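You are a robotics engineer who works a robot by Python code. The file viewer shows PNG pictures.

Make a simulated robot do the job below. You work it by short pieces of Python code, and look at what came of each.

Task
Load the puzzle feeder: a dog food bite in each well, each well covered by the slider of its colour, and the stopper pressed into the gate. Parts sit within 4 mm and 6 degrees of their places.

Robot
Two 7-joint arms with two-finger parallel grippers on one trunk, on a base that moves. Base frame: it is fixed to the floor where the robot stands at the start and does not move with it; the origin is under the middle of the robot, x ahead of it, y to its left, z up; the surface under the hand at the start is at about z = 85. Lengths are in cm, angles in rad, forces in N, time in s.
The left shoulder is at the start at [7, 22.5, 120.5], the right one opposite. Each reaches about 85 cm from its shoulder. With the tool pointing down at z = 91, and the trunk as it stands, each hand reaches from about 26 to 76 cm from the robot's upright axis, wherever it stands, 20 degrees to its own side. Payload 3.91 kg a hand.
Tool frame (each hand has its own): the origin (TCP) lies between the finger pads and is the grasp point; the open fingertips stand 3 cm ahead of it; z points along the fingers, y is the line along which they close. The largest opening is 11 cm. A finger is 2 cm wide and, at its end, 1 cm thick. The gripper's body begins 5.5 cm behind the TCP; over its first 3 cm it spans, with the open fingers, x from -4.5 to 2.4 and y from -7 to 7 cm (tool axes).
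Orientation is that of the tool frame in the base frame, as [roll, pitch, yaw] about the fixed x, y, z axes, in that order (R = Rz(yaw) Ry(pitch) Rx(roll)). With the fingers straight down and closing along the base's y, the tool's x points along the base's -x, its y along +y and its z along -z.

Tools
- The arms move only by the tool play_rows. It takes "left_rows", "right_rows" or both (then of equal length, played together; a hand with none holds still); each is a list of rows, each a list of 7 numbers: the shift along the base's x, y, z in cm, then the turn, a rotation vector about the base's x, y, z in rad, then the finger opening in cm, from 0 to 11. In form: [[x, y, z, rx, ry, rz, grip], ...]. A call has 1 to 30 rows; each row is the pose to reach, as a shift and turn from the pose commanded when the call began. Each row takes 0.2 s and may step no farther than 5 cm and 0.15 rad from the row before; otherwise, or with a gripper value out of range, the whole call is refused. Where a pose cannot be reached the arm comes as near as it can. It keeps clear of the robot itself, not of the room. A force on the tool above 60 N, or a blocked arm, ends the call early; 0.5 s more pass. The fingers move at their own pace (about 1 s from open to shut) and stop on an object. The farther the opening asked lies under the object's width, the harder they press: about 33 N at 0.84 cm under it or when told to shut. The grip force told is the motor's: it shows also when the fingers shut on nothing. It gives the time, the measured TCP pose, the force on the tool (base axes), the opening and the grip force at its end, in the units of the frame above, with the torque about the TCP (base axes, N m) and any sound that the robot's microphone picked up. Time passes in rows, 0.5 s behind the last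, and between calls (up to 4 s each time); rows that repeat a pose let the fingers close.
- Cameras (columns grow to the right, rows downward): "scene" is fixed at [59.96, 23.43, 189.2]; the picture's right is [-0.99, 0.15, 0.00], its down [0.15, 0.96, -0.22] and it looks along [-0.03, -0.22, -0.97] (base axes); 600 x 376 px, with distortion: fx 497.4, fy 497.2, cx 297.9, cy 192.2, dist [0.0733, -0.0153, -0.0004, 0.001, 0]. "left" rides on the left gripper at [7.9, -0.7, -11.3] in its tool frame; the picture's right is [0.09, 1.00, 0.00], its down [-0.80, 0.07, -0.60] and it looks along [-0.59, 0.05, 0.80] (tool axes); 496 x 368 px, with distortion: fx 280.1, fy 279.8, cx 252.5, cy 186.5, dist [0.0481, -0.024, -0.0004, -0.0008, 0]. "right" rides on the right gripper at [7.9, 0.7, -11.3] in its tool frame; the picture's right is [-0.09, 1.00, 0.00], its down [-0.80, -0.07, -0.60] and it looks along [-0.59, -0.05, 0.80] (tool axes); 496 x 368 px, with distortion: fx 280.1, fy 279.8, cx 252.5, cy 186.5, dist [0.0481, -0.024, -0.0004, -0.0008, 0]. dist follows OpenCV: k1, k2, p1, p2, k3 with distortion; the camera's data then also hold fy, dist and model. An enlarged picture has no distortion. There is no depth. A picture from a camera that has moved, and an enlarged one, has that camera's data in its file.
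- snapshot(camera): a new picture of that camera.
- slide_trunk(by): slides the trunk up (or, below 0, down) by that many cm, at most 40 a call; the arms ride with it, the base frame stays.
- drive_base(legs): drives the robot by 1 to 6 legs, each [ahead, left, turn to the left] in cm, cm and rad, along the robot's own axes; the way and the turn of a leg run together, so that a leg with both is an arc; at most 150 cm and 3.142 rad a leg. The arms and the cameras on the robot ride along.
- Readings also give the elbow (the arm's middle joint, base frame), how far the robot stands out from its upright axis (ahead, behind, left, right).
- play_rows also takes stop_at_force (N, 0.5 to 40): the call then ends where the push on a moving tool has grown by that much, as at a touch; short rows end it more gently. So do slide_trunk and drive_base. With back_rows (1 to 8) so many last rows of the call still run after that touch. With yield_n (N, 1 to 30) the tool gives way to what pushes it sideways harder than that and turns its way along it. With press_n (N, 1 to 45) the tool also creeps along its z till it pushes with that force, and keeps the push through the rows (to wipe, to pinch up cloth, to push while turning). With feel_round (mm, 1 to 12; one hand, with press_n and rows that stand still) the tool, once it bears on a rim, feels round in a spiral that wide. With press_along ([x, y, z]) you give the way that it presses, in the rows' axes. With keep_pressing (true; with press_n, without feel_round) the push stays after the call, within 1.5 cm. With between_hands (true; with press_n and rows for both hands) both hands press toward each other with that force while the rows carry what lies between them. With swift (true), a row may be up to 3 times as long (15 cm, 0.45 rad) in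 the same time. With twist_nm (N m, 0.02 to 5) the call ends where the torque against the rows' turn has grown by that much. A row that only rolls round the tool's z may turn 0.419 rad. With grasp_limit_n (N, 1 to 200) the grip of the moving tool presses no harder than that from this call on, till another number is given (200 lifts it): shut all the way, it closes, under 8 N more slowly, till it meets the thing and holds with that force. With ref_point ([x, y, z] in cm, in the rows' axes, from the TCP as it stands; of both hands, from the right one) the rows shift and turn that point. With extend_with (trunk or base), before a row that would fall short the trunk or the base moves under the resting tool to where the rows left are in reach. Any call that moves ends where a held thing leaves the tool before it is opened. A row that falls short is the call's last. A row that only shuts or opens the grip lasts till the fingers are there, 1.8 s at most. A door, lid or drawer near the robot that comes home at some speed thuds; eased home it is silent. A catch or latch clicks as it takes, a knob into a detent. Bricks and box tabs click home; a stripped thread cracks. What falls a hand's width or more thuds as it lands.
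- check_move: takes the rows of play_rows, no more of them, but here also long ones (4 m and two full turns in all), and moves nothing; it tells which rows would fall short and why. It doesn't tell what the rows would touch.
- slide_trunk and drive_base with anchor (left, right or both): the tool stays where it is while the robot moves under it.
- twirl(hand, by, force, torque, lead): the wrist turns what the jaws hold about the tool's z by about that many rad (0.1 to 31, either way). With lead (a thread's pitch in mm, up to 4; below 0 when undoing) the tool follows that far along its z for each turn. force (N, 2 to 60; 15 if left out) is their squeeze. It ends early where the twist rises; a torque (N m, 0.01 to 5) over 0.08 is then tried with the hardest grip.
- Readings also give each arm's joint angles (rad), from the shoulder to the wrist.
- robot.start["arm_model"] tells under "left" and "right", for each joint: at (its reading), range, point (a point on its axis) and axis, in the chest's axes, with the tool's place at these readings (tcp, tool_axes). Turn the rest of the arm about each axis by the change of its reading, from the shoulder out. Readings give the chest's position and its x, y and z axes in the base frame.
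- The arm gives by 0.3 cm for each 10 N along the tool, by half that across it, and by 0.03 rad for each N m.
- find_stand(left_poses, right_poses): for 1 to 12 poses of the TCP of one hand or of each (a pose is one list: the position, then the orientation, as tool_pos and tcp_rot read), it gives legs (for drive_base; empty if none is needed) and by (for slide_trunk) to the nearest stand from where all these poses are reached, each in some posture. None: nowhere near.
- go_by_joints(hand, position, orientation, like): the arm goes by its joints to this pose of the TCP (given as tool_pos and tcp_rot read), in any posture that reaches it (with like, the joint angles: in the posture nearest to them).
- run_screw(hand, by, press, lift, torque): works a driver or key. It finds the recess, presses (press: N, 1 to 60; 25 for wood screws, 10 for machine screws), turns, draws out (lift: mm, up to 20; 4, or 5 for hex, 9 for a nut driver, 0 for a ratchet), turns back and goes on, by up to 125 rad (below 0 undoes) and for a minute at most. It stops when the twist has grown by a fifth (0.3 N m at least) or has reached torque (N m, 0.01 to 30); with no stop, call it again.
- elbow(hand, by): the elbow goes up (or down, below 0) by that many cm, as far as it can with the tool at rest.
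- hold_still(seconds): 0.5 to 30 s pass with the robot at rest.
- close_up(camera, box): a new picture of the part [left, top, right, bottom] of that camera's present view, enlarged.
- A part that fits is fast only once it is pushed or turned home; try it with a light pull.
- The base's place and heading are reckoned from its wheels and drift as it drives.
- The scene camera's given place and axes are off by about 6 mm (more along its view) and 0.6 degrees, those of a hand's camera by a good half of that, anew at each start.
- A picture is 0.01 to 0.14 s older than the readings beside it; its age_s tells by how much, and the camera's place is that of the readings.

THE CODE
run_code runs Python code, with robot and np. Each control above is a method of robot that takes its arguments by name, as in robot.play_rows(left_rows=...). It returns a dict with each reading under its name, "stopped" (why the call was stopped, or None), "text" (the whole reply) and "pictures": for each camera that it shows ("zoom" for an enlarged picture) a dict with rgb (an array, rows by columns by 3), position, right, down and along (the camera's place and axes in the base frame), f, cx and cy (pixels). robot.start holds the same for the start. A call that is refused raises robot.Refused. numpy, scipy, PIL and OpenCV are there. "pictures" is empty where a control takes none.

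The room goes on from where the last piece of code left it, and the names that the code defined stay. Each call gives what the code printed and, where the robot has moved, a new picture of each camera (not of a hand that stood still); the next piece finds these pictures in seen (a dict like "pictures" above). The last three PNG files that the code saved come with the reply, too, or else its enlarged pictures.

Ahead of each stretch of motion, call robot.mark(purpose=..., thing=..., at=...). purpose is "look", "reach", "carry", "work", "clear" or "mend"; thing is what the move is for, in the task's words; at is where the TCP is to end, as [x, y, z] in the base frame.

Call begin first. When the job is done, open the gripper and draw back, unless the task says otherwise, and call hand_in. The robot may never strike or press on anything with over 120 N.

Request:
begin()

```text
The code runs in /workdir/runs/start0.
t: 0.0
left_tool_pos: [47.42, 19.17, 113.55]
left_tcp_rot: [-3.141, -0.003, -3.141]
left_ft_force: [0.3, -0.3, 0.5]
left_torque: [-0.02, -0.01, 0.01]
left_grip_width: 11.0
left_grip_force: 0.2
left_joint angles: [2.45, 0.597, -2.135, 1.74, -1.463, 0.682, 2.545]
left_elbow: [24.23, 37.88, 139.76]
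right_tool_pos: [39.04, -21.28, 111.87]
right_tcp_rot: [-3.141, -0.003, -3.14]
right_ft_force: [-1.3, 1.0, 0.0]
right_torque: [-0.02, 0.02, 0.02]
right_grip_width: 11.0
right_grip_force: 0.1
right_joint angles: [-0.332, 2.429, 0.733, 2.154, -1.215, 0.763, 2.763]
right_elbow: [15.97, -41.24, 142.08]
trunk travel left (down, up): [-70.0, 24.0]
robot x, y, heading: [-0.31, 0.0, -0.002]
stands out: [52.6, 26.5, 45.8, 48.9]
chest position: [0.35, 0.06, 120.49]
chest axes: [[1.0, 0.0, -0.0035], [0.0, 1.0, 0.0002], [0.0035, -0.0002, 1.0]]
at 0 s; pictures: scene, right, left
```

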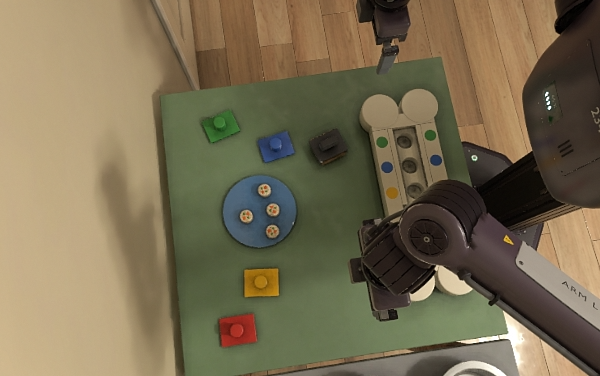

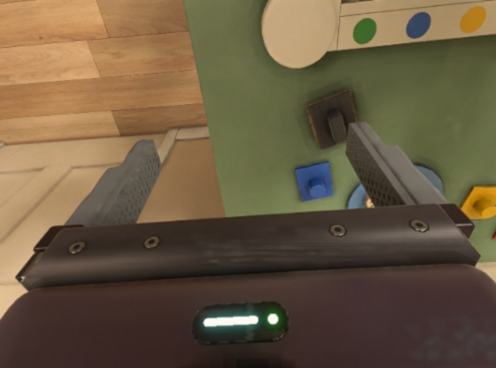

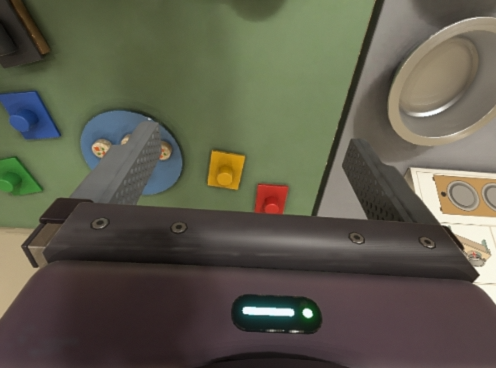

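```python
from PIL import Image
import cv2, json
print(robot.start.keys())
for k,v in robot.start['pictures'].items():
    print(k, {a:(b if a!='rgb' else b.shape) for a,b in v.items()})
print(robot.start['arm_model'])
r1=robot.close_up(camera='scene', box=[340,70,490,220])
r2=robot.close_up(camera='scene', box=[180,90,360,260])
r3=robot.close_up(camera='scene', box=[340,170,500,330])
for r in (r1,r2,r3):
    print(r['text'])
    print({a:(b if a!='rgb' else b.shape) for a,b in r['pictures']['zoom'].items()})
```

```text
dict_keys(['stopped', 'text', 't', 'left_tool_pos', 'left_tcp_rot', 'left_ft_force', 'left_torque', 'left_grip_width', 'left_grip_force', 'left_joint angles', 'left_elbow', 'right_tool_pos', 'right_tcp_rot', 'right_ft_force', 'right_torque', 'right_grip_width', 'right_grip_force', 'right_joint angles', 'right_elbow', 'trunk travel left (down, up)', 'robot x, y, heading', 'stands out', 'chest position', 'chest axes', 'pictures', 'arm_model'])
scene {'position': array([ 59.96,  23.43, 189.2 ]), 'right': array([-0.9886,  0.1507,  0.    ]), 'down': array([ 0.1469,  0.9633, -0.2245]), 'along': array([-0.0338, -0.222 , -0.9745]), 'f': 497.4, 'cx': 297.9, 'cy': 192.2, 'fy': 497.2, 'dist': array([ 0.0733, -0.0153, -0.0004,  0.001 ,  0.    ]), 'model': 'radial', 'age_s': 0.026, 'rgb': (376, 600, 3)}
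right {'position': array([ 31.06, -20.6 , 123.32]), 'right': array([ 0.0883,  0.9961, -0.001 ]), 'down': array([ 0.8018, -0.0705,  0.5934]), 'along': array([ 0.591 , -0.0532, -0.8049]), 'f': 280.1, 'cx': 252.5, 'cy': 186.5, 'fy': 279.8, 'dist': array([ 0.0481, -0.024 , -0.0004, -0.0008,  0.    ]), 'model': 'radial', 'age_s': 0.038, 'rgb': (368, 496, 3)}
left {'position': array([ 39.81,  18.56, 124.85]), 'right': array([-8.780e-02,  9.961e-01, -1.000e-04]), 'down': array([0.8023, 0.0707, 0.5928]), 'along': array([ 0.5905,  0.052 , -0.8054]), 'f': 280.1, 'cx': 252.5, 'cy': 186.5, 'fy': 279.8, 'dist': array([ 0.0481, -0.024 , -0.0004, -0.0008,  0.    ]), 'model': 'radial', 'age_s': 0.041, 'rgb': (368, 496, 3)}
{'left': {'at': [2.44992, 0.59778, -2.13489, 1.74079, -1.46189, 0.68173, 2.54452], 'range': [[-1.15192, 2.96706], [-0.40143, 2.56563], [-2.56563, 2.56563], [0.03491, 2.51327], [-1.46608, 1.46608], [-2.00713, 2.00713], [-3.00197, 3.00197]], 'point': [[6.57, 15.52, 0.04], [6.57, 22.52, 0.04], [11.3, 27.58, 5.79], [23.75, 38.01, 19.25], [42.58, 16.55, 18.22], [46.53, 19.2, 12.42], [46.56, 19.2, 6.92]], 'axis': [[0.0, -1.0, 0.0002], [-0.7725, 0.0001, 0.635], [-0.5249, -0.5629, -0.6385], [0.4617, 0.4418, -0.7691], [-0.6383, -0.4366, -0.634], [-0.5621, 0.827, -0.0036], [-0.0061, 0.0002, 1.0]], 'slides': [False, False, False, False, False, False, False], 'tcp': [46.64, 19.2, -6.58], 'tool_axes': [[-1.0, 0.0001, -0.0061], [0.0001, 1.0, -0.0002], [0.0061, -0.0002, -1.0]]}, 'right': {'at': [-0.33161, 2.42967, 0.73286, 2.15304, -1.21527, 0.76184, 2.76373], 'range': [[-1.15192, 2.96706], [-0.40143, 2.56563], [-2.56563, 2.56563], [0.03491, 2.51327], [-1.46608, 1.46608], [-2.00713, 2.00713], [-3.00197, 3.00197]], 'point': [[6.57, -15.48, 0.05], [6.57, -22.48, 0.05], [8.77, -28.36,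 6.5], [15.58, -41.06, 21.9], [33.19, -19.3, 16.2], [38.04, -21.22, 10.81], [38.07, -21.22, 5.31]], 'axis': [[0.0, -1.0, 0.0002], [-0.9467, 0.0001, 0.3222], [0.2439, -0.6532, 0.7168], [-0.4769, 0.5628, 0.6751], [0.6681, -0.267, 0.6945], [0.3695, 0.9292, 0.0019], [0.0062, -0.0004, -1.0]], 'slides': [False, False, False, False, False, False, False], 'tcp': [38.15, -21.23, -8.19], 'tool_axes': [[-1.0, 0.0005, -0.0062], [0.0005, 1.0, -0.0004], [0.0062, -0.0004, -1.0]]}}
2.52 times; it has an f, cx and cy of its own
{'position': array([ 59.96,  23.43, 189.2 ]), 'right': array([-0.9886,  0.1507,  0.    ]), 'down': array([ 0.1469,  0.9633, -0.2245]), 'along': array([-0.0338, -0.222 , -0.9745]), 'f': 1253.9, 'cx': 7.7, 'cy': 306.5, 'age_s': 0.026, 'rgb': (377, 600, 3)}
2.22 times; it has an f, cx and cy of its own
{'position': array([ 59.96,  23.43, 189.2 ]), 'right': array([-0.9886,  0.1507,  0.    ]), 'down': array([ 0.1469,  0.9633, -0.2245]), 'along': array([-0.0338, -0.222 , -0.9745]), 'f': 1104.2, 'cx': 361.5, 'cy': 226.2, 'age_s': 0.026, 'rgb': (377, 600, 3)}
2.37 times; it has an f, cx and cy of its own
{'position': array([ 59.96,  23.43, 189.2 ]), 'right': array([-0.9886,  0.1507,  0.    ]), 'down': array([ 0.1469,  0.9633, -0.2245]), 'along': array([-0.0338, -0.222 , -0.9745]), 'f': 1176.4, 'cx': 14.4, 'cy': 52.4, 'age_s': 0.026, 'rgb': (377, 600, 3)}
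at 0 s; pictures: 002_zoom.png, 003_zoom.png, 004_zoom.png
```

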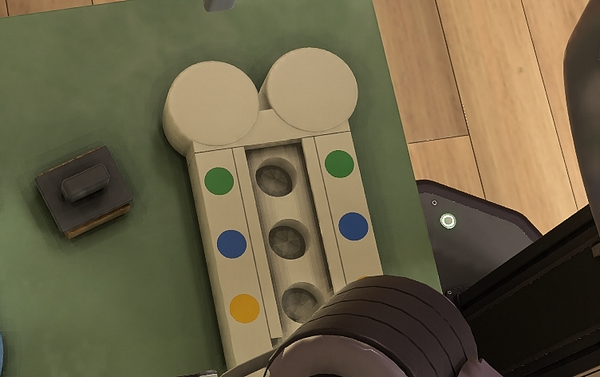

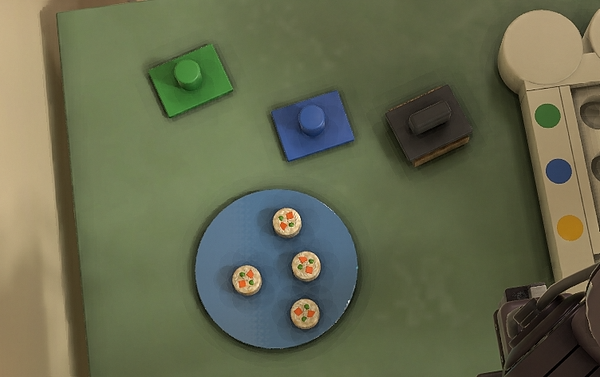

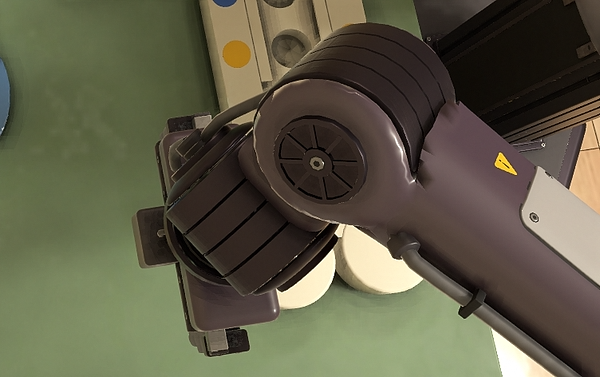

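```python
r1=robot.close_up(camera='left', box=[380,140,496,280])
r2=robot.close_up(camera='right', box=[250,0,496,160])
r3=robot.close_up(camera='right', box=[280,80,390,210])
for r in (r1,r2,r3):
    print(r['text'])
```

```text
2.66 times; it has an f, cx and cy of its own
2.06 times; it has an f, cx and cy of its own
2.85 times; it has an f, cx and cy of its own
at 0 s; pictures: 005_zoom.png, 006_zoom.png, 007_zoom.png
```

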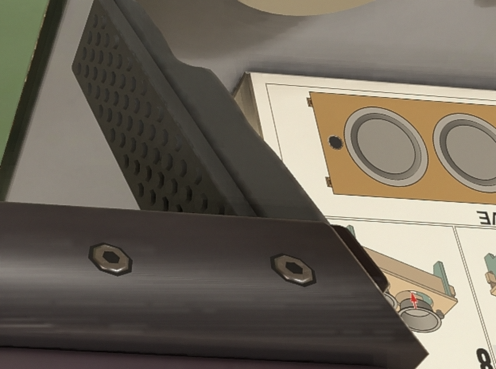

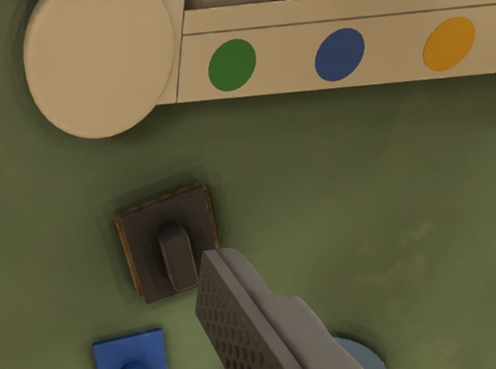

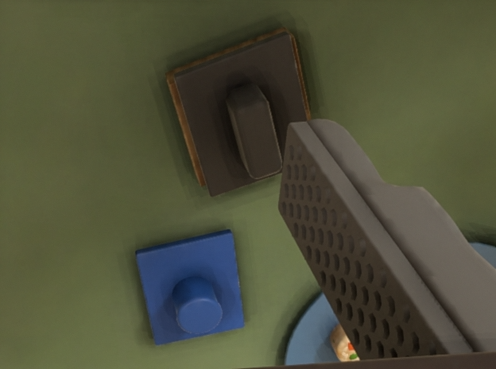

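```python
from scipy.spatial.transform import Rotation as Rot
np.set_printoptions(precision=3, suppress=True)
def ray(p,u,v):
    f=p['f']; fy=p.get('fy',f)
    if 'dist' in p and p['dist'] is not None:
        K=np.array([[f,0,p['cx']],[0,fy,p['cy']],[0,0,1]])
        x,y=cv2.undistortPoints(np.array([[[u,v]]],float),K,np.array(p['dist']))[0,0]
    else:
        x=(u-p['cx'])/f; y=(v-p['cy'])/fy
    d=x*np.array(p['right'])+y*np.array(p['down'])+np.array(p['along'])
    return np.array(p['position'],float), d/np.linalg.norm(d)
def bp(p,u,v,z):
    o,d=ray(p,u,v); return o+d*(z-o[2])/d[2]
def proj(p,X):
    X=np.atleast_2d(X)-np.array(p['position'])
    x=X@np.array(p['right'])/(X@np.array(p['along'])); y=X@np.array(p['down'])/(X@np.array(p['along']))
    if 'dist' in p and p['dist'] is not None:
        k1,k2,p1,p2,k3=p['dist']; r2=x*x+y*y; s=1+k1*r2+k2*r2*r2+k3*r2**3
        x,y=x*s+2*p1*x*y+p2*(r2+2*x*x), y*s+p1*(r2+2*y*y)+2*p2*x*y
    return np.stack([x*p['f']+p['cx'], y*p.get('fy',p['f'])+p['cy']],1)
def tri(obs):
    A=np.zeros((3,3)); b=np.zeros(3); rs=[ray(*o) for o in obs]
    for o,d in rs:
        M=np.eye(3)-np.outer(d,d); A+=M; b+=M@o
    X=np.linalg.solve(A,b)
    return X,[np.linalg.norm(np.cross(X-o,d)) for o,d in rs]
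def zoom(cam,box):
    return robot.close_up(camera=cam,box=[int(b) for b in box])['pictures']['zoom']
def save(p,name,s=1):
    im=Image.fromarray(p['rgb'] if isinstance(p,dict) else p)
    if s!=1: im=im.resize((int(im.width*s),int(im.height*s)),Image.BICUBIC)
    im.save(name)
S0=robot.start['pictures']
sc=S0['scene']
for n,(u,v) in dict(green=(221,126),blue=(276,146),stop=(328,147),yellow=(262,283),red=(238,331),plate=(260,211),b1=(264,190),b2=(273,210),b3=(246,216),b4=(272,232)).items():
    print(n,bp(sc,u,v,86))
for n,(u,v) in dict(w1=(404,141),w2=(409,165),w3=(415,190),k1=(380,111),k2=(420,106),k3=(418,283),k4=(455,277)).items():
    print(n,bp(sc,u,v,89))
print('green dot',tri([(sc,381.5,142.5),(S0['right'],364.5,30.5)]))
print('blue dot',tri([(sc,386.5,167.5),(S0['right'],418.5,25)]))
print('yel dot',tri([(sc,392,193),(S0['right'],473,19)]))
Z0={}
Z0['sl']=zoom('scene',[190,100,300,170])
Z0['st']=zoom('scene',[295,120,365,175])
Z0['fe']=zoom('scene',[360,115,460,210])
for k in Z0: save(Z0[k],k+'.png',1.6)
```

```text
green [ 70.792 -17.331  86.   ]
blue [ 59.534 -10.99   86.   ]
stop [48.399 -9.059 86.   ]
yellow [66.482 17.6   86.   ]
red [72.441 26.144 86.   ]
plate [64.901  2.741 86.   ]
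b1 [63.45  -1.644 86.   ]
b2 [62.16   2.942 86.   ]
b3 [67.954  3.357 86.   ]
b4 [63.019  7.545 86.   ]
w1 [32.714 -6.976 89.   ]
w2 [32.718 -1.659 89.   ]
w3 [32.572  3.78  89.   ]
k1 [ 36.448 -14.371  89.   ]
k2 [ 27.842 -14.16   89.   ]
k3 [35.864 22.333 89.   ]
k4 [28.473 22.235 89.   ]
green dot (array([37.   , -8.223, 86.491]), [np.float64(0.1485297759517348), np.float64(0.14852977595173872)])
blue dot (array([37.025, -2.441, 86.79 ]), [np.float64(0.10419341161552655), np.float64(0.10419341161552492)])
yel dot (array([36.976,  3.258, 86.972]), [np.float64(0.09276751664751082), np.float64(0.09276751664751384)])
at 0 s; pictures: sl.png, st.png, fe.png
```

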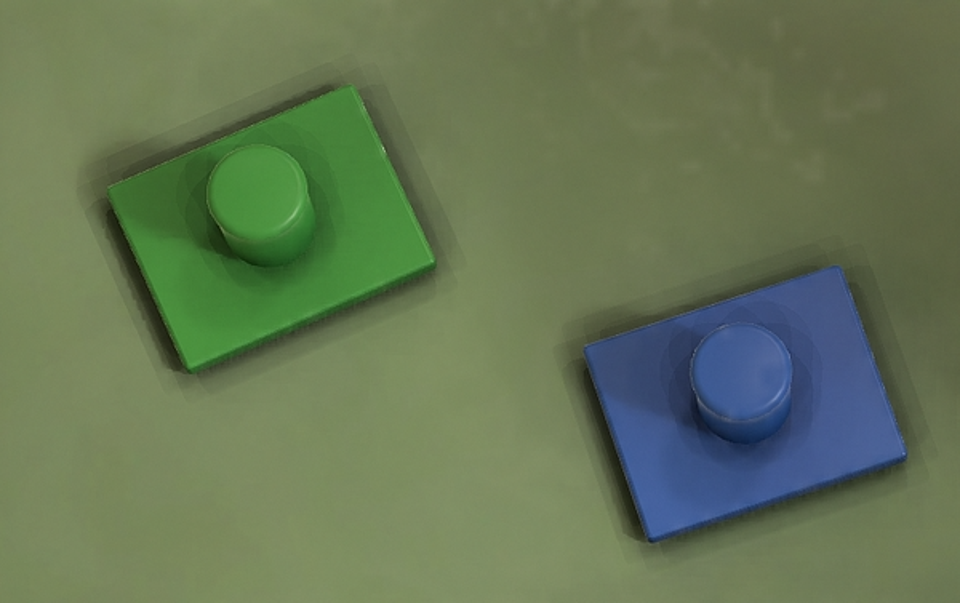

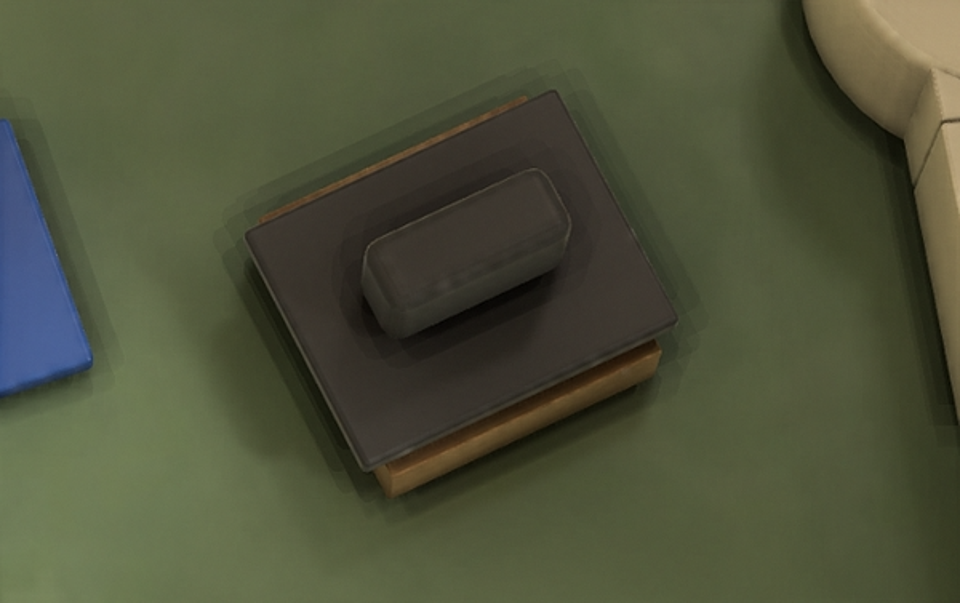

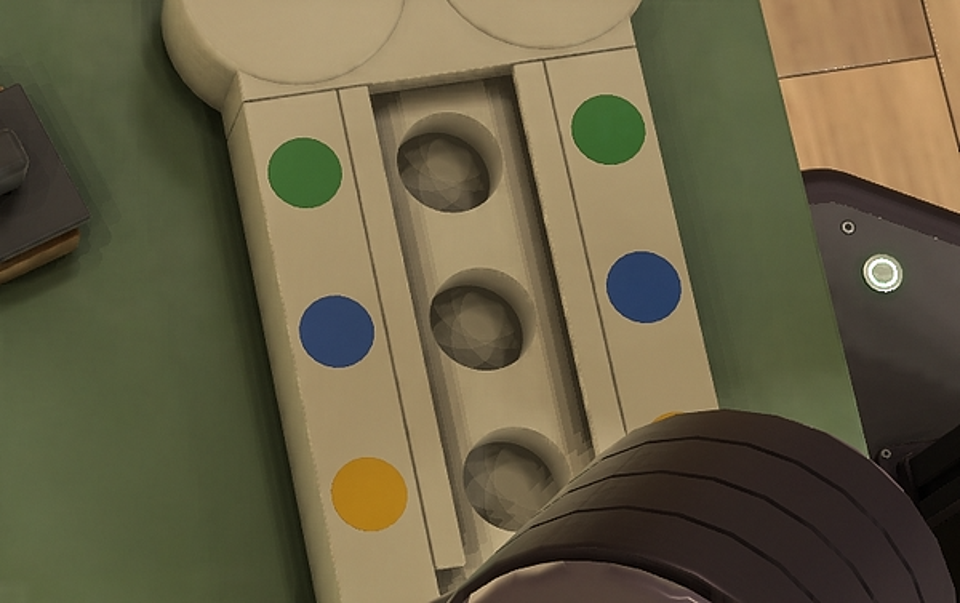

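```python
def Rof(rpy): return Rot.from_euler('xyz',rpy).as_matrix()
st=robot.start
for h in ('left','right'):
    R=Rof(st[h+'_tcp_rot']); t=np.array(st[h+'_tool_pos']); p=S0[h]
    print(h,R.T@(p['position']-t), R.T@p['right'],R.T@p['down'],R.T@p['along'])
    pts=np.array([[x,y,3] for y in(-5.5,5.5) for x in(-1,1)])
    print(proj(p,pts@R.T+t))
Z0['rfa']=zoom('right',[100,115,190,182]); Z0['rfb']=zoom('right',[315,105,405,172])
Z0['lfa']=zoom('left',[100,100,190,167]); Z0['lfb']=zoom('left',[315,120,405,187])
im=np.vstack([np.hstack([Z0['rfa']['rgb'],Z0['rfb']['rgb']]),np.hstack([Z0['lfa']['rgb'],Z0['lfb']['rgb']])])
save(im,'f.png',1.4)
for k in ('rfa','rfb','lfa','lfb'): print(k,Z0[k]['rgb'].shape,Z0[k]['f'],Z0[k]['cx'],Z0[k]['cy'])
Z0['lsl']=zoom('left',[195,135,305,217]); save(Z0['lsl'],'lsl.png',2)
Z0['lbl']=zoom('left',[0,0,200,200]); save(Z0['lbl'],'lbl.png',2)
```

```text
left [  7.644  -0.612 -11.277] [ 0.087  0.996 -0.   ] [-0.801  0.07  -0.595] [-0.593  0.052  0.804]
[[155.412 153.407]
 [150.832 120.921]
 [341.132 167.371]
 [351.128 137.222]]
right [  8.013   0.686 -11.426] [-0.09   0.996  0.   ] [-0.8   -0.072 -0.596] [-0.593 -0.054  0.803]
[[165.27  171.199]
 [155.484 141.998]
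 [347.131 157.273]
 [351.293 125.867]]
rfa (369, 496, 3) 1546.7 835.0 392.9
rfb (369, 496, 3) 1546.7 -340.5 447.8
lfa (369, 496, 3) 1548.6 835.5 475.2
lfb (369, 496, 3) 1546.7 -340.7 365.6
at 0 s; pictures: f.png, lsl.png, lbl.png
```

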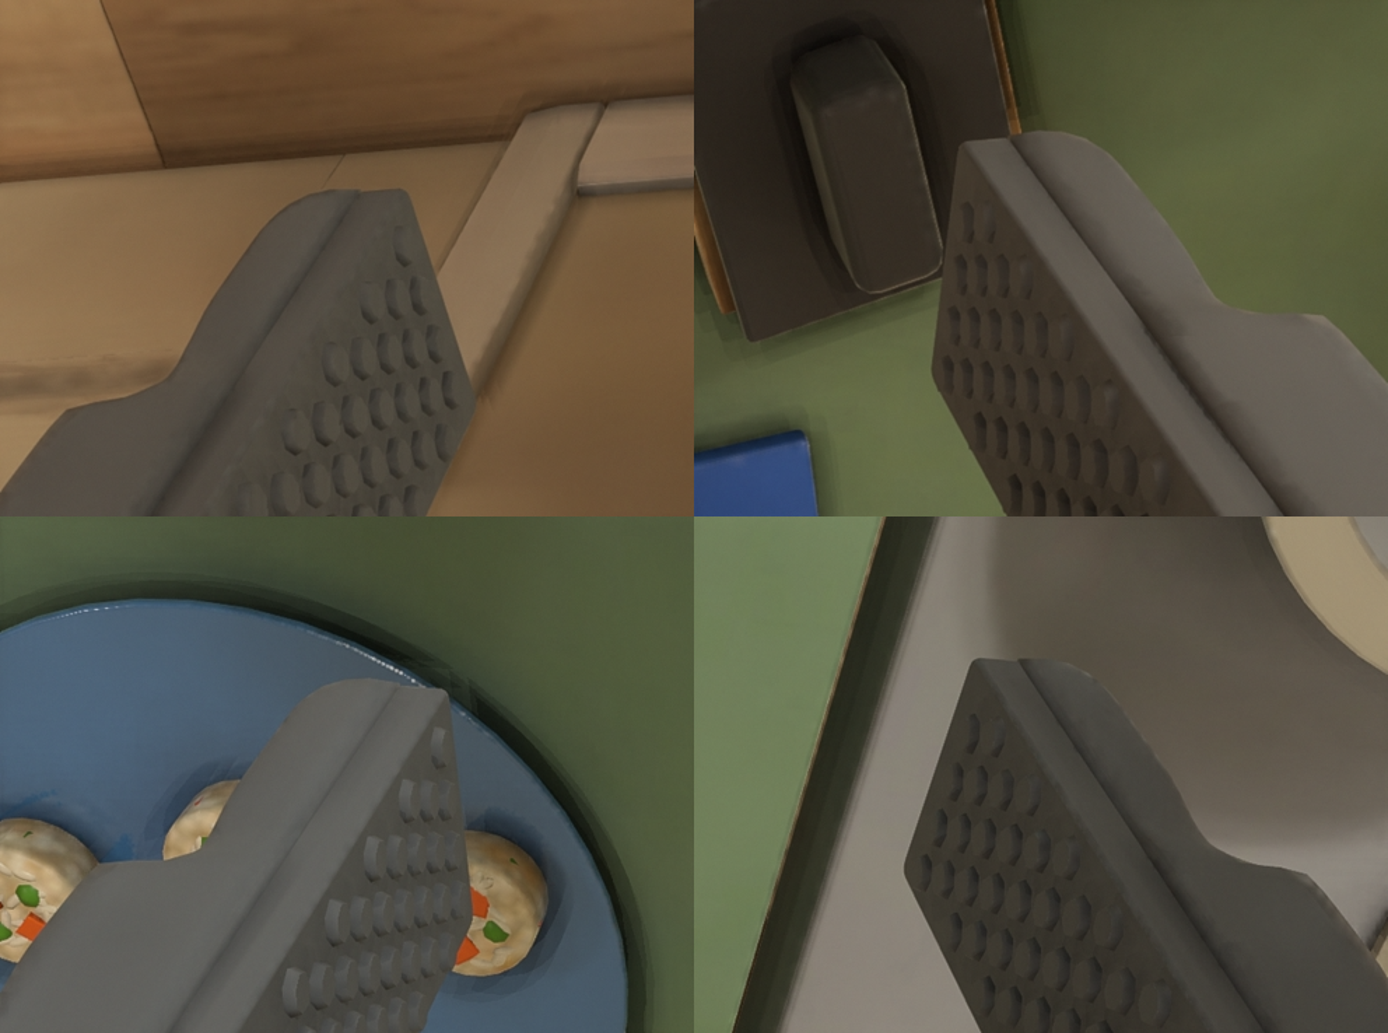

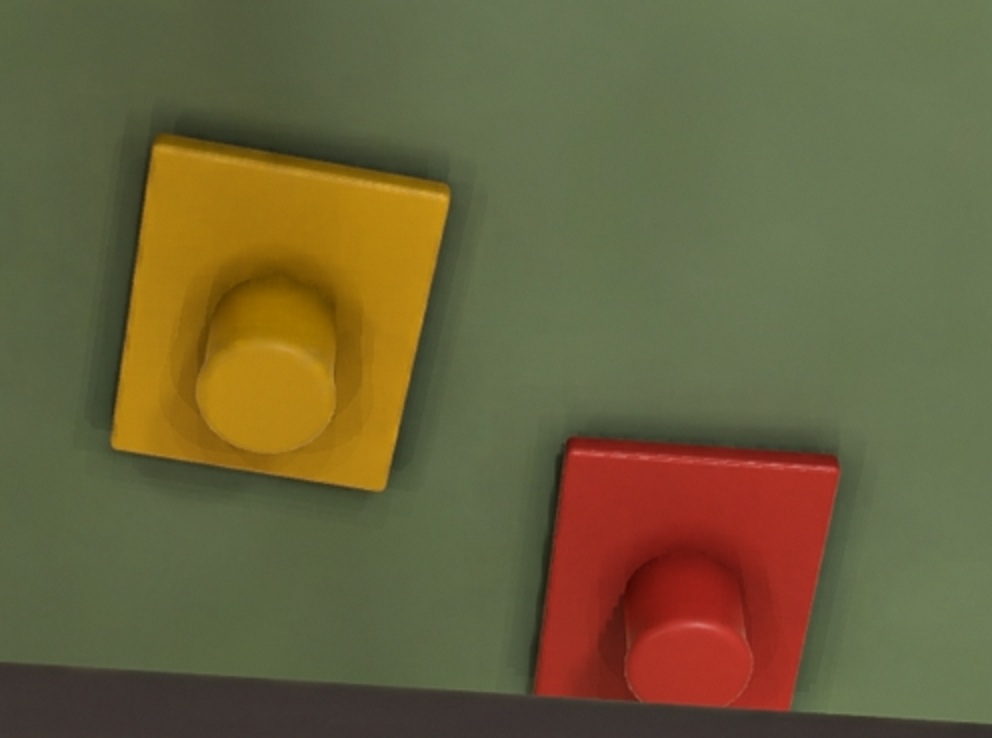

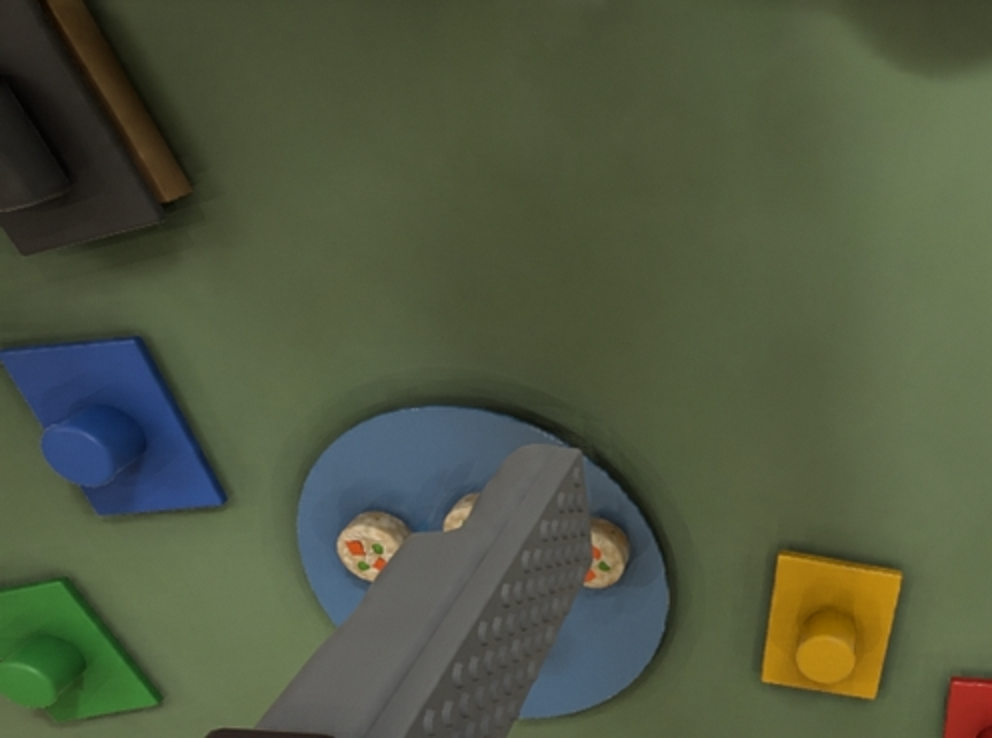

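```python
Z0['r2']=r2['pictures']['zoom']; Z0['r3']=r3['pictures']['zoom']
Z0['yr']=zoom('scene',[190,260,320,352]); save(Z0['yr'],'yr.png',2)
Z0['pl']=zoom('scene',[215,170,305,252]); save(Z0['pl'],'pl.png',2)
Z0['rst']=zoom('right',[285,85,375,205]); save(Z0['rst'],'rst.png',2.5)
```

```text
at 0 s; pictures: yr.png, pl.png, rst.png
```

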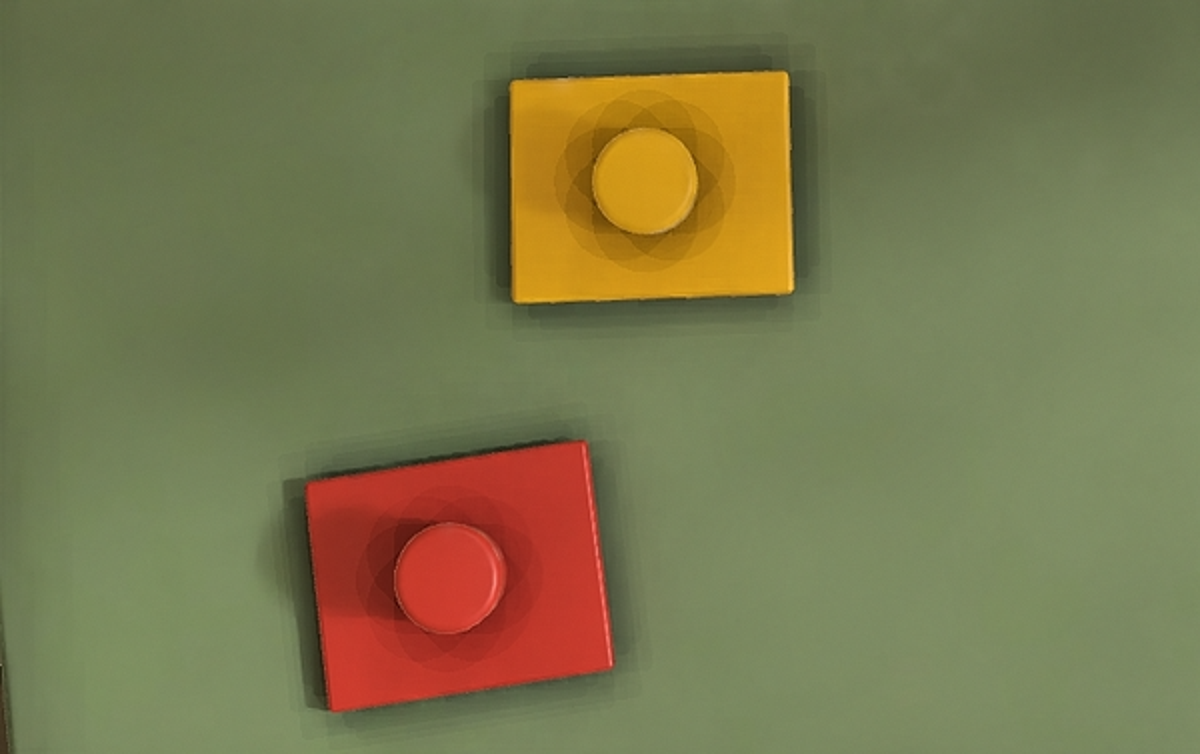

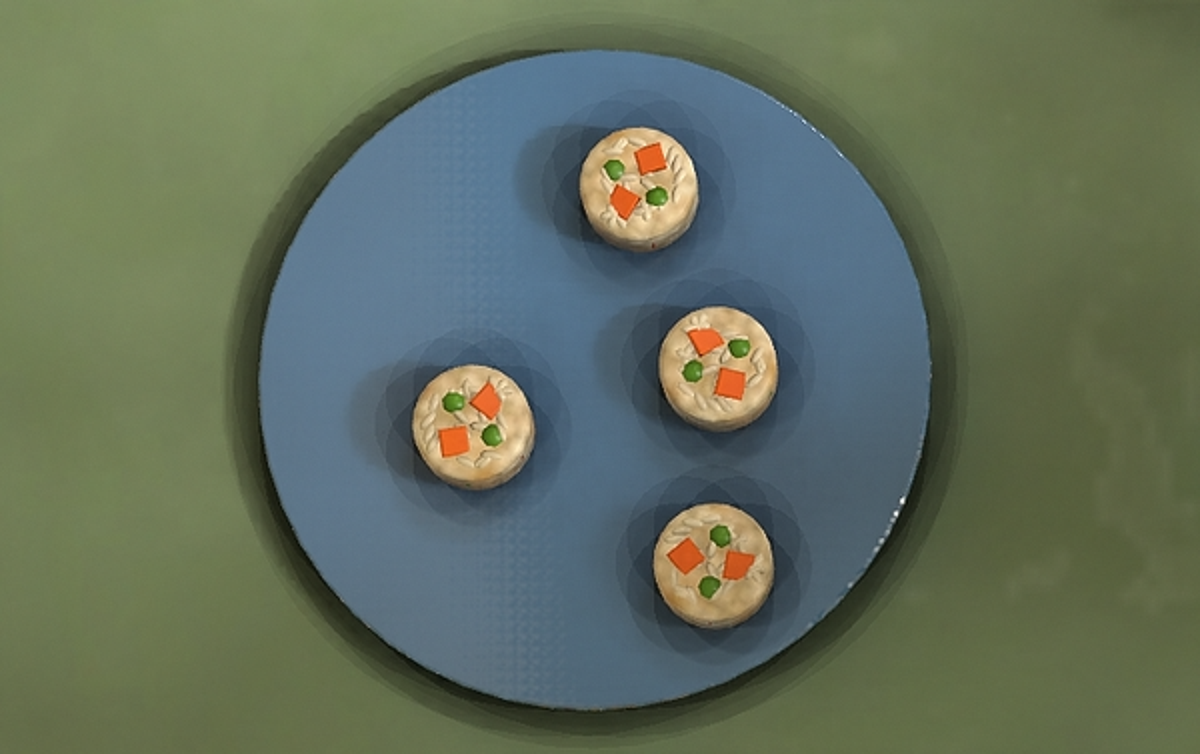

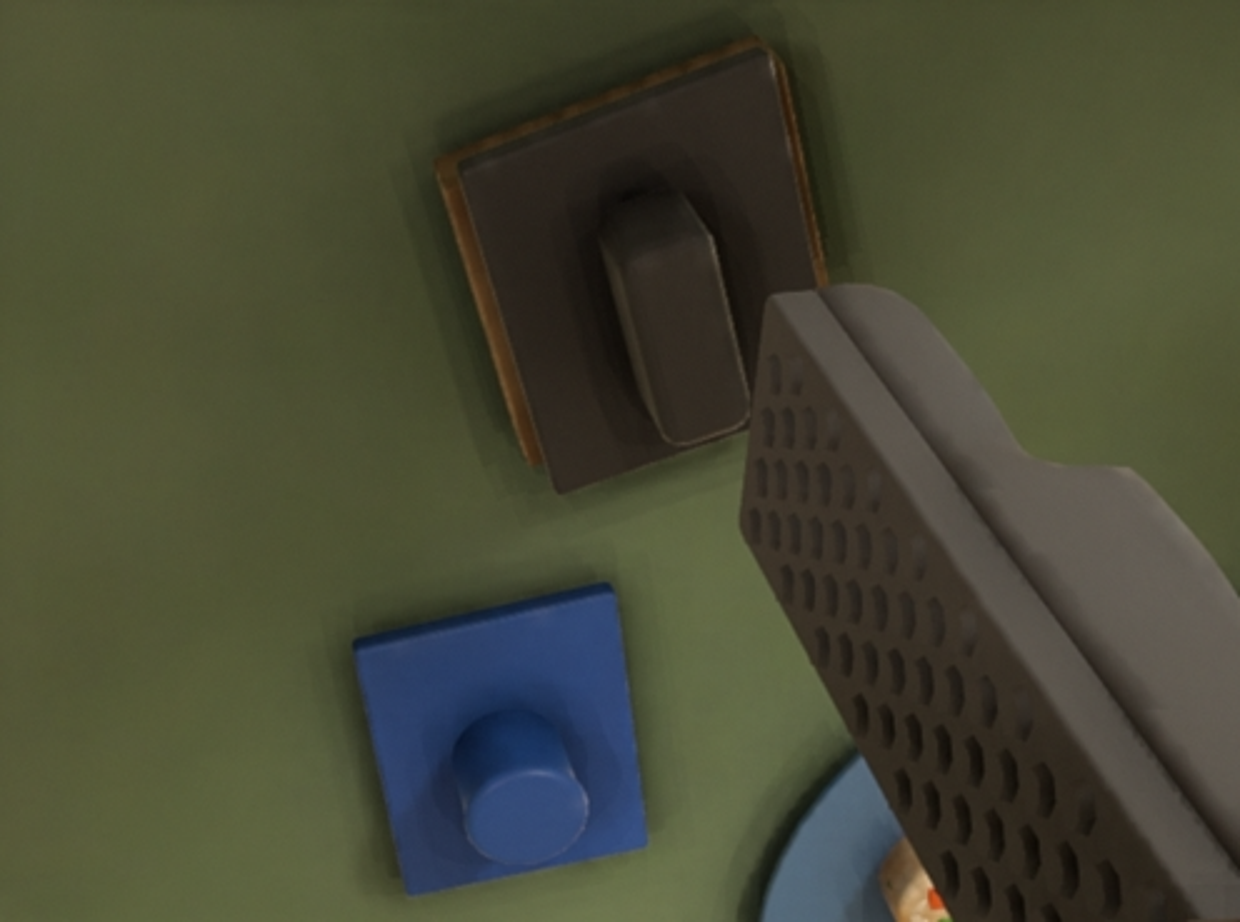

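```python
from scipy.optimize import least_squares
OBS=[]; FOBS=[]
def us(u,v,s): return (u+.5)/s-.5,(v+.5)/s-.5
def add(p,cam,s,sig=0.35,**pts):
    for n,(u,v) in pts.items():
        u,v=us(u,v,s); o,d=ray(p,u,v)
        C=np.array([p['right'],p['down'],p['along']]).T
        U,_,Vt=np.linalg.svd(C); C=U@Vt
        dc=C.T@d
        OBS.append(dict(cam=cam,n=n,o=o,C=C,xy=dc[:2]/dc[2],sig=sig/(497 if cam=='scene' else 280)))
def addf(p,cam,s,st,**pts):
    R=Rof(st[cam+'_tcp_rot']); t=np.array(st[cam+'_tool_pos']); w=st[cam+'_grip_width']
    for n,(u,v) in pts.items():
        u,v=us(u,v,s); o,d=ray(p,u,v)
        C=np.array([p['right'],p['down'],p['along']]).T
        U,_,Vt=np.linalg.svd(C); C=U@Vt
        dc=C.T@d
        FOBS.append(dict(cam=cam,sx=1 if n[0]=='p' else -1,sy=1 if n[1]=='p' else -1,w=w,o=R.T@(o-t),C=R.T@C,xy=dc[:2]/dc[2]))
add(Z0['sl'],'scene',1.6,g_d=(108,187),g_a=(352,85),g_b=(436,262),g_c=(189,367),g_k=(257,191),b_d=(585,347),b_a=(840,265),b_b=(907,456),b_c=(650,539),b_k=(741,371))
add(Z0['yr'],'scene',2,y_d=(511,81),y_a=(789,71),y_b=(794,292),y_c=(512,302),y_k=(645,180),r_d=(306,483),r_a=(586,440),r_b=(613,667),r_c=(330,712),r_k=(449,578))
add(Z0['st'],'scene',1.6,s_d=(245,234),s_a=(556,90),s_b=(678,319),s_c=(366,468))
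add(Z0['fe'],'scene',1.6,dg1=(305,173),db1=(337,331),dy1=(369.5,494),dg2=(608,129.5),db2=(644,287))
add(Z0['rst'],'right',2.5,b_a=(355,652),b_b=(613,593),b_c=(647,847),b_d=(408,895),b_k=(526,817),s_a=(461,171),s_b=(771,57),s_d=(559,494))
add(Z0['r2'],'right',1,dg1=(232,65),db1=(340,54.5),dy1=(449,43.5))
add(Z0['lsl'],'left',2,y_a=(153,147),y_b=(450,195),y_c=(385,491),y_d=(111,447),y_k=(266,396),r_a=(567,449),r_b=(840,466),r_k=(688,665))
add(Z0['lbl'],'left',2,sig=0.6,b_b=(135,343),b_c=(223,503),b_d=(101,516),b_k=(79,451),g_b=(63,582),g_c=(158,703),s_d=(21,254),s_c=(160,216))
addf(Z0['rfa'],'right',1.4,st,pm=(408,190),mm=(475,405))
addf(Z0['rfb'],'right',1.4,st,pp=(962-694.4,142),mp=(931-694.4,373))
addf(Z0['lfa'],'left',1.4,st,pm=(448,689-516.6),mm=(472,915-516.6))
addf(Z0['lfb'],'left',1.4,st,pp=(974-694.4,659-516.6),mp=(904-694.4,869-516.6))
CAMS=['scene','left','right']
PL={'slider':([f'{c}_{k}' for c in 'gbyr' for k in 'abcd'],85.5),'knob':([f'{c}_k' for c in 'gbyr'],88),'dots':(['dg1','db1','dy1','dg2','db2','dy2','dr1','dr2'],88),'stop':([f's_{k}' for k in 'abcd'],87)}
def BA(verbose=True,fsig=1.0):
    global PT,DEL,PLZ
    names=sorted({o['n'] for o in OBS}); pls=list(PL)
    plof={n:k for k in PL for n in PL[k][0]}
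    X0=[]
    for n in names:
        o=[o for o in OBS if o['n']==n][0]; d=o['C']@np.r_[o['xy'],1]
        z=PL[plof[n]][1] if n in plof else 87
        X0.append(o['o']+d*(z-o['o'][2])/d[2])
    x0=np.r_[np.zeros(18),[1,0,3],[PL[k][1] for k in pls],np.ravel(X0)]
    k0=21+len(pls); idx={n:i for i,n in enumerate(names)}
    oc=np.array([CAMS.index(o['cam']) for o in OBS]); oi=np.array([idx[o['n']] for o in OBS])
    oo=np.array([o['o'] for o in OBS]); oC=np.array([o['C'] for o in OBS]); oxy=np.array([o['xy'] for o in OBS]); osg=np.array([o['sig'] for o in OBS])
    def res(x,split=False):
        D=x[:18].reshape(3,6); Rm=Rot.from_rotvec(D[:,3:]).as_matrix(); X=x[k0:].reshape(-1,3)
        q=np.einsum('nji,nj->ni',oC,X[oi]-oo)-D[oc,:3]; q=np.einsum('nji,nj->ni',Rm[oc],q)
        r1=(q[:,:2]/q[:,2:]-oxy)/osg[:,None]
        r2=[]
        for o in FOBS:
            c=CAMS.index(o['cam']); P=np.array([o['sx']*x[18],o['sy']*(o['w']/2+x[19]),x[20]])
            q=Rm[c].T@(o['C'].T@(P-o['o'])-D[c,:3]); r2.append((q[:2]/q[2]-o['xy'])*280/fsig)
        if split: return r1,np.array(r2)
        r3=np.r_[D[0]/[.4,.4,.7,.008,.008,.008],D[1]/[.25,.25,.3,.005,.005,.005],D[2]/[.25,.25,.3,.005,.005,.005],(x[18]-1)/.1,x[19]/.05,(x[20]-3)/.1]
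        r4=[(X[idx[n],2]-x[21+pls.index(plof[n])])/.03 if n in plof else (X[idx[n],2]-87)/10 for n in names]
        r5=[(x[21+i]-PL[k][1])/5 for i,k in enumerate(pls)]
        return np.r_[r1.ravel(),np.ravel(r2),r3,r4,r5]
    s=least_squares(res,x0,loss='soft_l1',f_scale=2,x_scale='jac'); x=s.x
    DEL={c:x[6*i:6*i+6] for i,c in enumerate(CAMS)}; PT={n:x[k0+3*i:k0+3*i+3] for n,i in idx.items()}; PLZ={k:x[21+i] for i,k in enumerate(pls)}
    sd=np.sqrt(np.diag(np.linalg.inv(s.jac.T@s.jac)))
    if verbose:
        for i,c in enumerate(CAMS): print(c,DEL[c][:3],DEL[c][3:]*1000,'sd',sd[6*i:6*i+3],sd[6*i+3:6*i+6]*1000)
        print('finger',x[18:21],{k:(round(v,2),round(sd[21+pls.index(k)],2)) for k,v in PLZ.items()})
        r1,r2=res(x,True); print('rms',np.sqrt((r1**2).mean()),'finger res',r2.ravel())
        for o,r in zip(OBS,r1):
            if np.abs(r).max()>2.5: print('  big',o['cam'],o['n'],r,o['o'])
    return sd
def cor(p,cam):
    C=np.array([p['right'],p['down'],p['along']]).T; U,_,Vt=np.linalg.svd(C); C=U@Vt
    q=dict(p); q['position']=np.array(p['position'])+C@DEL[cam][:3]; C=C@Rot.from_rotvec(DEL[cam][3:]).as_matrix()
    q['right'],q['down'],q['along']=C.T; return q
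BA()
for n in PT: print(n,PT[n])
def rect(c):
    a,b,cc,d=[PT[f'{c}_{k}'] for k in 'abcd']
    ex=(d-a+cc-b)/2; ey=(b-a+cc-d)/2
    return (a+b+cc+d)/4,np.linalg.norm(ex),np.linalg.norm(ey),np.degrees(np.arctan2(ex[1],ex[0])),np.degrees(np.arctan2(-ey[0],ey[1]))
for c in 'gbyrs': print(c,rect(c))
```

```text
scene [ 0.111 -0.136  0.037] [11.233  0.359 -4.253] sd [0.356 0.372 0.318] [3.656 3.581 3.003]
left [-0.294 -0.016 -0.409] [-4.74   5.29  -0.492] sd [0.071 0.087 0.153] [3.759 3.524 2.327]
right [0.05  0.174 0.124] [ 1.978  4.613 -1.068] sd [0.084 0.086 0.149] [3.64  4.256 3.254]
finger [ 0.942 -0.023  3.035] {'slider': (np.float64(85.3), np.float64(0.28)), 'knob': (np.float64(87.58), np.float64(0.27)), 'dots': (np.float64(88.84), np.float64(0.26)), 'stop': (np.float64(86.91), np.float64(0.26))}
rms 0.3687922215120727 finger res [ 0.041 -0.017  0.45  -0.092 -0.374  0.398 -0.068  0.209 -0.588 -0.158
 -0.246  0.118  0.387 -0.282  0.322 -0.068]
b_a [ 56.382 -15.733  85.3  ]
b_b [ 55.44  -10.429  85.295]
b_c [62.155 -9.192 85.298]
b_d [ 63.14  -14.484  85.295]
b_k [ 59.248 -12.465  87.579]
db1 [36.893 -3.318 88.847]
db2 [26.511 -3.342 88.844]
dg1 [36.909 -8.899 88.845]
dg2 [26.541 -8.934 88.844]
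dy1 [36.869  2.229 88.839]
g_a [ 68.198 -22.503  85.298]
g_b [ 66.65  -17.336  85.3  ]
g_c [ 73.21  -15.463  85.3  ]
g_d [ 74.75  -20.619  85.298]
g_k [ 70.715 -18.999  87.578]
r_a [68.637 22.036 85.298]
r_b [68.625 27.45  85.294]
r_c [75.568 27.492 85.298]
r_d [75.551 22.062 85.298]
r_k [72.062 24.754 87.575]
s_a [ 45.538 -14.148  86.913]
s_b [43.987 -9.04  86.918]
s_c [50.423 -6.942 86.909]
s_d [ 52.069 -12.082  86.915]
y_a [62.529 13.89  85.304]
y_b [63.095 19.29  85.299]
y_c [70.011 18.51  85.296]
y_d [69.388 13.106 85.298]
y_k [66.256 16.204 87.58 ]
g (array([ 70.702, -18.98 ,  85.299]), np.float64(6.819915017561797), np.float64(5.3878761189403654), np.float64(15.98466025481523), np.float64(16.65265788710333))
b (array([ 59.279, -12.459,  85.297]), np.float64(6.850385367753957), np.float64(5.3846200341948816), np.float64(10.451483656925934), np.float64(10.303334656603303))
y (array([66.256, 16.199, 85.299]), np.float64(6.932031279373556), np.float64(5.434565902021918), np.float64(-6.478952069346502), np.float64(-6.2827273949950495))
r (array([72.095, 24.76 , 85.297]), np.float64(6.928525481177052), np.float64(5.42184880037874), np.float64(0.2854558503881387), np.float64(-0.025608596433559134))
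s (array([ 48.004, -10.553,  86.914]), np.float64(6.809646088261195), np.float64(5.367412602971983), np.float64(17.800043462821364), np.float64(17.32528103145691))
at 0 s; pictures: none, as the robot has not moved
```

```python
p=cor(Z0['pl'],'scene')
B={}
for n,(u,v,r) in dict(b1=(639,184,59),b2=(718,364,59.5),b3=(474,423,61),b4=(714,562,60)).items():
    B[n]=bp(p,*us(u,v,2),86.9); print(n,B[n],np.linalg.norm(bp(p,*us(u+r,v,2),86.9)-bp(p,*us(u-r,v,2),86.9)))
p=cor(Z0['fe'],'scene')
for n,(u,v) in dict(lipA=(368,87),lipB=(513,65),seamA=(338,90),seamB=(543,61),lipend1=(464,566),lipend2=(436,570),lipB2=(594,456),edge1=(244,102),edge2=(636,46)).items(): print(n,bp(p,*us(u,v,1.6),88.85))
for z in (87.5,88):
  for n,(u,v) in dict(w1=(450,162),w1l=(397,165),w1r=(502,160),w2=(483,319),w3=(517,479)).items(): print(z,n,bp(p,*us(u,v,1.6),z))
ST={'last':robot.start}
def upd(r):
    ST['last']=r; return r
def pose(h):
    r=ST['last']; return np.array(r[h+'_tool_pos']),Rof(r[h+'_tcp_rot'])
GR={'left':11.,'right':11.}
RD=np.diag([-1.,1.,-1.])
def Ryaw(deg): return Rot.from_euler('z',np.radians(deg)).as_matrix()@RD
def yawof(R): M=R@RD.T; return np.degrees(np.arctan2(M[1,0],M[0,0]))
from scipy.interpolate import PchipInterpolator
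def path(h,wps,vmax=4.0,n=None,blend=3.0,gfrac=(0,0.8),rfrac=(0,0.9),R1=None,g1=None):
    """smooth path from the present pose through the points wps (corners rounded); turn to R1 and open to g1 on the way"""
    p0,R0=pose(h); P=[p0]+[np.array(w,float) for w in wps]
    pts=[P[0]]
    for i in range(1,len(P)-1):
        a,b,c=P[i-1],P[i],P[i+1]; la=np.linalg.norm(a-b); lc=np.linalg.norm(c-b)
        s=b+(a-b)/la*min(blend,la*(0.5 if i>1 else 0.7)); e=b+(c-b)/lc*min(blend,lc*(0.5 if i<len(P)-2 else 0.7))
        for t in np.linspace(0,1,15): pts.append((1-t)**2*s+2*t*(1-t)*b+t*t*e)
    pts.append(P[-1]); pts=np.array(pts); d=np.r_[0,np.cumsum(np.linalg.norm(np.diff(pts,axis=0),axis=1)+1e-9)]; L=d[-1]
    rv=np.zeros(3) if R1 is None else Rot.from_matrix(R1@R0.T).as_rotvec()
    g0=GR[h]; g1=g0 if g1 is None else g1
    if n is None: n=int(max(2,np.ceil(L*1.5/vmax),np.ceil(np.linalg.norm(rv)*1.5/0.13/(rfrac[1]-rfrac[0]))))
    sm=lambda t:(lambda t:t*t*(3-2*t))(np.clip(t,0,1))
    rows=[]
    for k in range(1,n+1):
        t=k/n; s=sm(t)*L; q=np.array([np.interp(s,d,pts[:,j]) for j in range(3)])
        rows.append([*(q-p0),*(rv*sm((t-rfrac[0])/(rfrac[1]-rfrac[0]))),g0+(g1-g0)*np.clip((t-gfrac[0])/(gfrac[1]-gfrac[0]),0,1)])
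    return [[float(x) for x in r] for r in rows]
def play(left=None,right=None,**kw):
    a={}
    if left is not None and right is not None:
        n=max(len(left),len(right)); left=left+[left[-1]]*(n-len(left)); right=right+[right[-1]]*(n-len(right))
    if left is not None: a['left_rows']=left; GR['left']=left[-1][6]
    if right is not None: a['right_rows']=right; GR['right']=right[-1][6]
    r=upd(robot.play_rows(**a,**kw))
    print('t',r['t'],'stopped',r['stopped'])
    for h in ('left','right'):
        if h+'_rows' in a:
            R=Rof(r[h+'_tcp_rot'])
            print(h,r[h+'_tool_pos'],'yaw %.2f'%yawof(R),'z',R[:,2],'F',r[h+'_ft_force'],'T',r[h+'_torque'],'w',r[h+'_grip_width'],r[h+'_grip_force'],'q',r[h+'_joint angles'])
    ex=[l for l in r['text'].split('\n') if not any(l.startswith(s) for s in ('t:','left_','right_','trunk','robot x','stands','chest'))]
    if ex: print(ex)
    return r
rows=path('left',[[B['b4'][0],B['b4'][1],96]],R1=Ryaw(35),g1=4.6)
print(len(rows)); print(robot.check_move(left_rows=rows)['text'])
for h,tg,yw in (('left',[31.7,13.4,91],0),('left',[31.7,2.2,91],0),('left',[72.1,24.8,88.6],0),('left',[66.3,16.2,88.6],-6),('right',[70.7,-19,88.6],16),('right',[31.7,7.8,91],0),('right',[31.7,-9,91],0),('right',[62,1.5,89],-25)):
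    p0,R0=pose(h); row=[*(np.array(tg)-p0),*Rot.from_matrix(Ryaw(yw)@R0.T).as_rotvec(),5]
    print(h,tg,robot.check_move(**{h+'_rows':[[float(x) for x in row]]})['text'])
```

```text
b1 [63.041 -2.708 86.9  ] 2.720757381150724
b2 [61.811  1.756 86.9  ] 2.717975735088508
b3 [67.492  2.3   86.9  ] 2.777487062011639
b4 [62.517  6.268 86.9  ] 2.7125733824821365
lipA [ 34.227 -11.597  88.85 ]
lipB [ 29.234 -11.656  88.85 ]
seamA [ 35.247 -11.639  88.85 ]
seamB [ 28.203 -11.648  88.85 ]
lipend1 [34.29   5.081 88.85 ]
lipend2 [35.215  5.078 88.85 ]
lipB2 [29.35   2.088 88.85 ]
edge1 [ 38.457 -11.68   88.85 ]
edge2 [ 24.983 -11.718  88.85 ]
87.5 w1 [31.644 -9.003 87.5  ]
87.5 w1l [33.444 -9.161 87.5  ]
87.5 w1r [29.883 -8.815 87.5  ]
87.5 w2 [31.641 -3.387 87.5  ]
87.5 w3 [31.627  2.2   87.5  ]
88 w1 [31.782 -8.844 88.   ]
88 w1l [33.574 -9.001 88.   ]
88 w1r [30.03  -8.658 88.   ]
88 w2 [31.78  -3.256 88.   ]
88 w3 [31.765  2.304 88.   ]
10
every row is in reach
left [31.7, 13.4, 91] left hand would fall short: row 1 (row 1: joint 5, 7 at its end (1 is at the shoulder); short by 7.1 cm and 0.0 rad; another posture of the arm reaches the last pose; with extend_with the robot looks for a place from which the rows are in reach)
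left [31.7, 2.2, 91] left hand would fall short: row 1 (row 1: joint 5, 7 at its end (1 is at the shoulder); short by 16.2 cm and 0.0 rad; another posture of the arm reaches the last pose; with extend_with the robot looks for a place from which the rows are in reach)
left [72.1, 24.8, 88.6] left hand would fall short: row 1 (row 1: joint 3 at its end (1 is at the shoulder); short by 5.7 cm and 0.0 rad; another posture of the arm reaches the last pose; with extend_with the robot looks for a place from which the rows are in reach)
left [66.3, 16.2, 88.6] every row is in reach
right [70.7, -19, 88.6] right hand would fall short: row 1 (row 1: joint 1, 2 at its end (1 is at the shoulder); short by 19.9 cm and 0.14 rad; another posture of the arm reaches the last pose; with extend_with the robot looks for a place from which the rows are in reach)
right [31.7, 7.8, 91] right hand would fall short: row 1 (row 1: joint 5, 7 at its end (1 is at the shoulder); short by 27.1 cm and 0.0 rad; another posture of the arm reaches the last pose; with extend_with the robot looks for a place from which the rows are in reach)
right [31.7, -9, 91] right hand would fall short: row 1 (row 1: joint 5, 7 at its end (1 is at the shoulder); short by 13.9 cm and 0.0 rad; another posture of the arm reaches the last pose; with extend_with the robot looks for a place from which the rows are in reach)
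right [62, 1.5, 89] right hand would fall short: row 1 (row 1: joint 2, 5 at its end (1 is at the shoulder); short by 25.9 cm and 0.297 rad; the last pose is in reach with the trunk moved by -5.0 cm; with extend_with the robot looks for a place from which the rows are in reach)
at 0 s; pictures: scene
```

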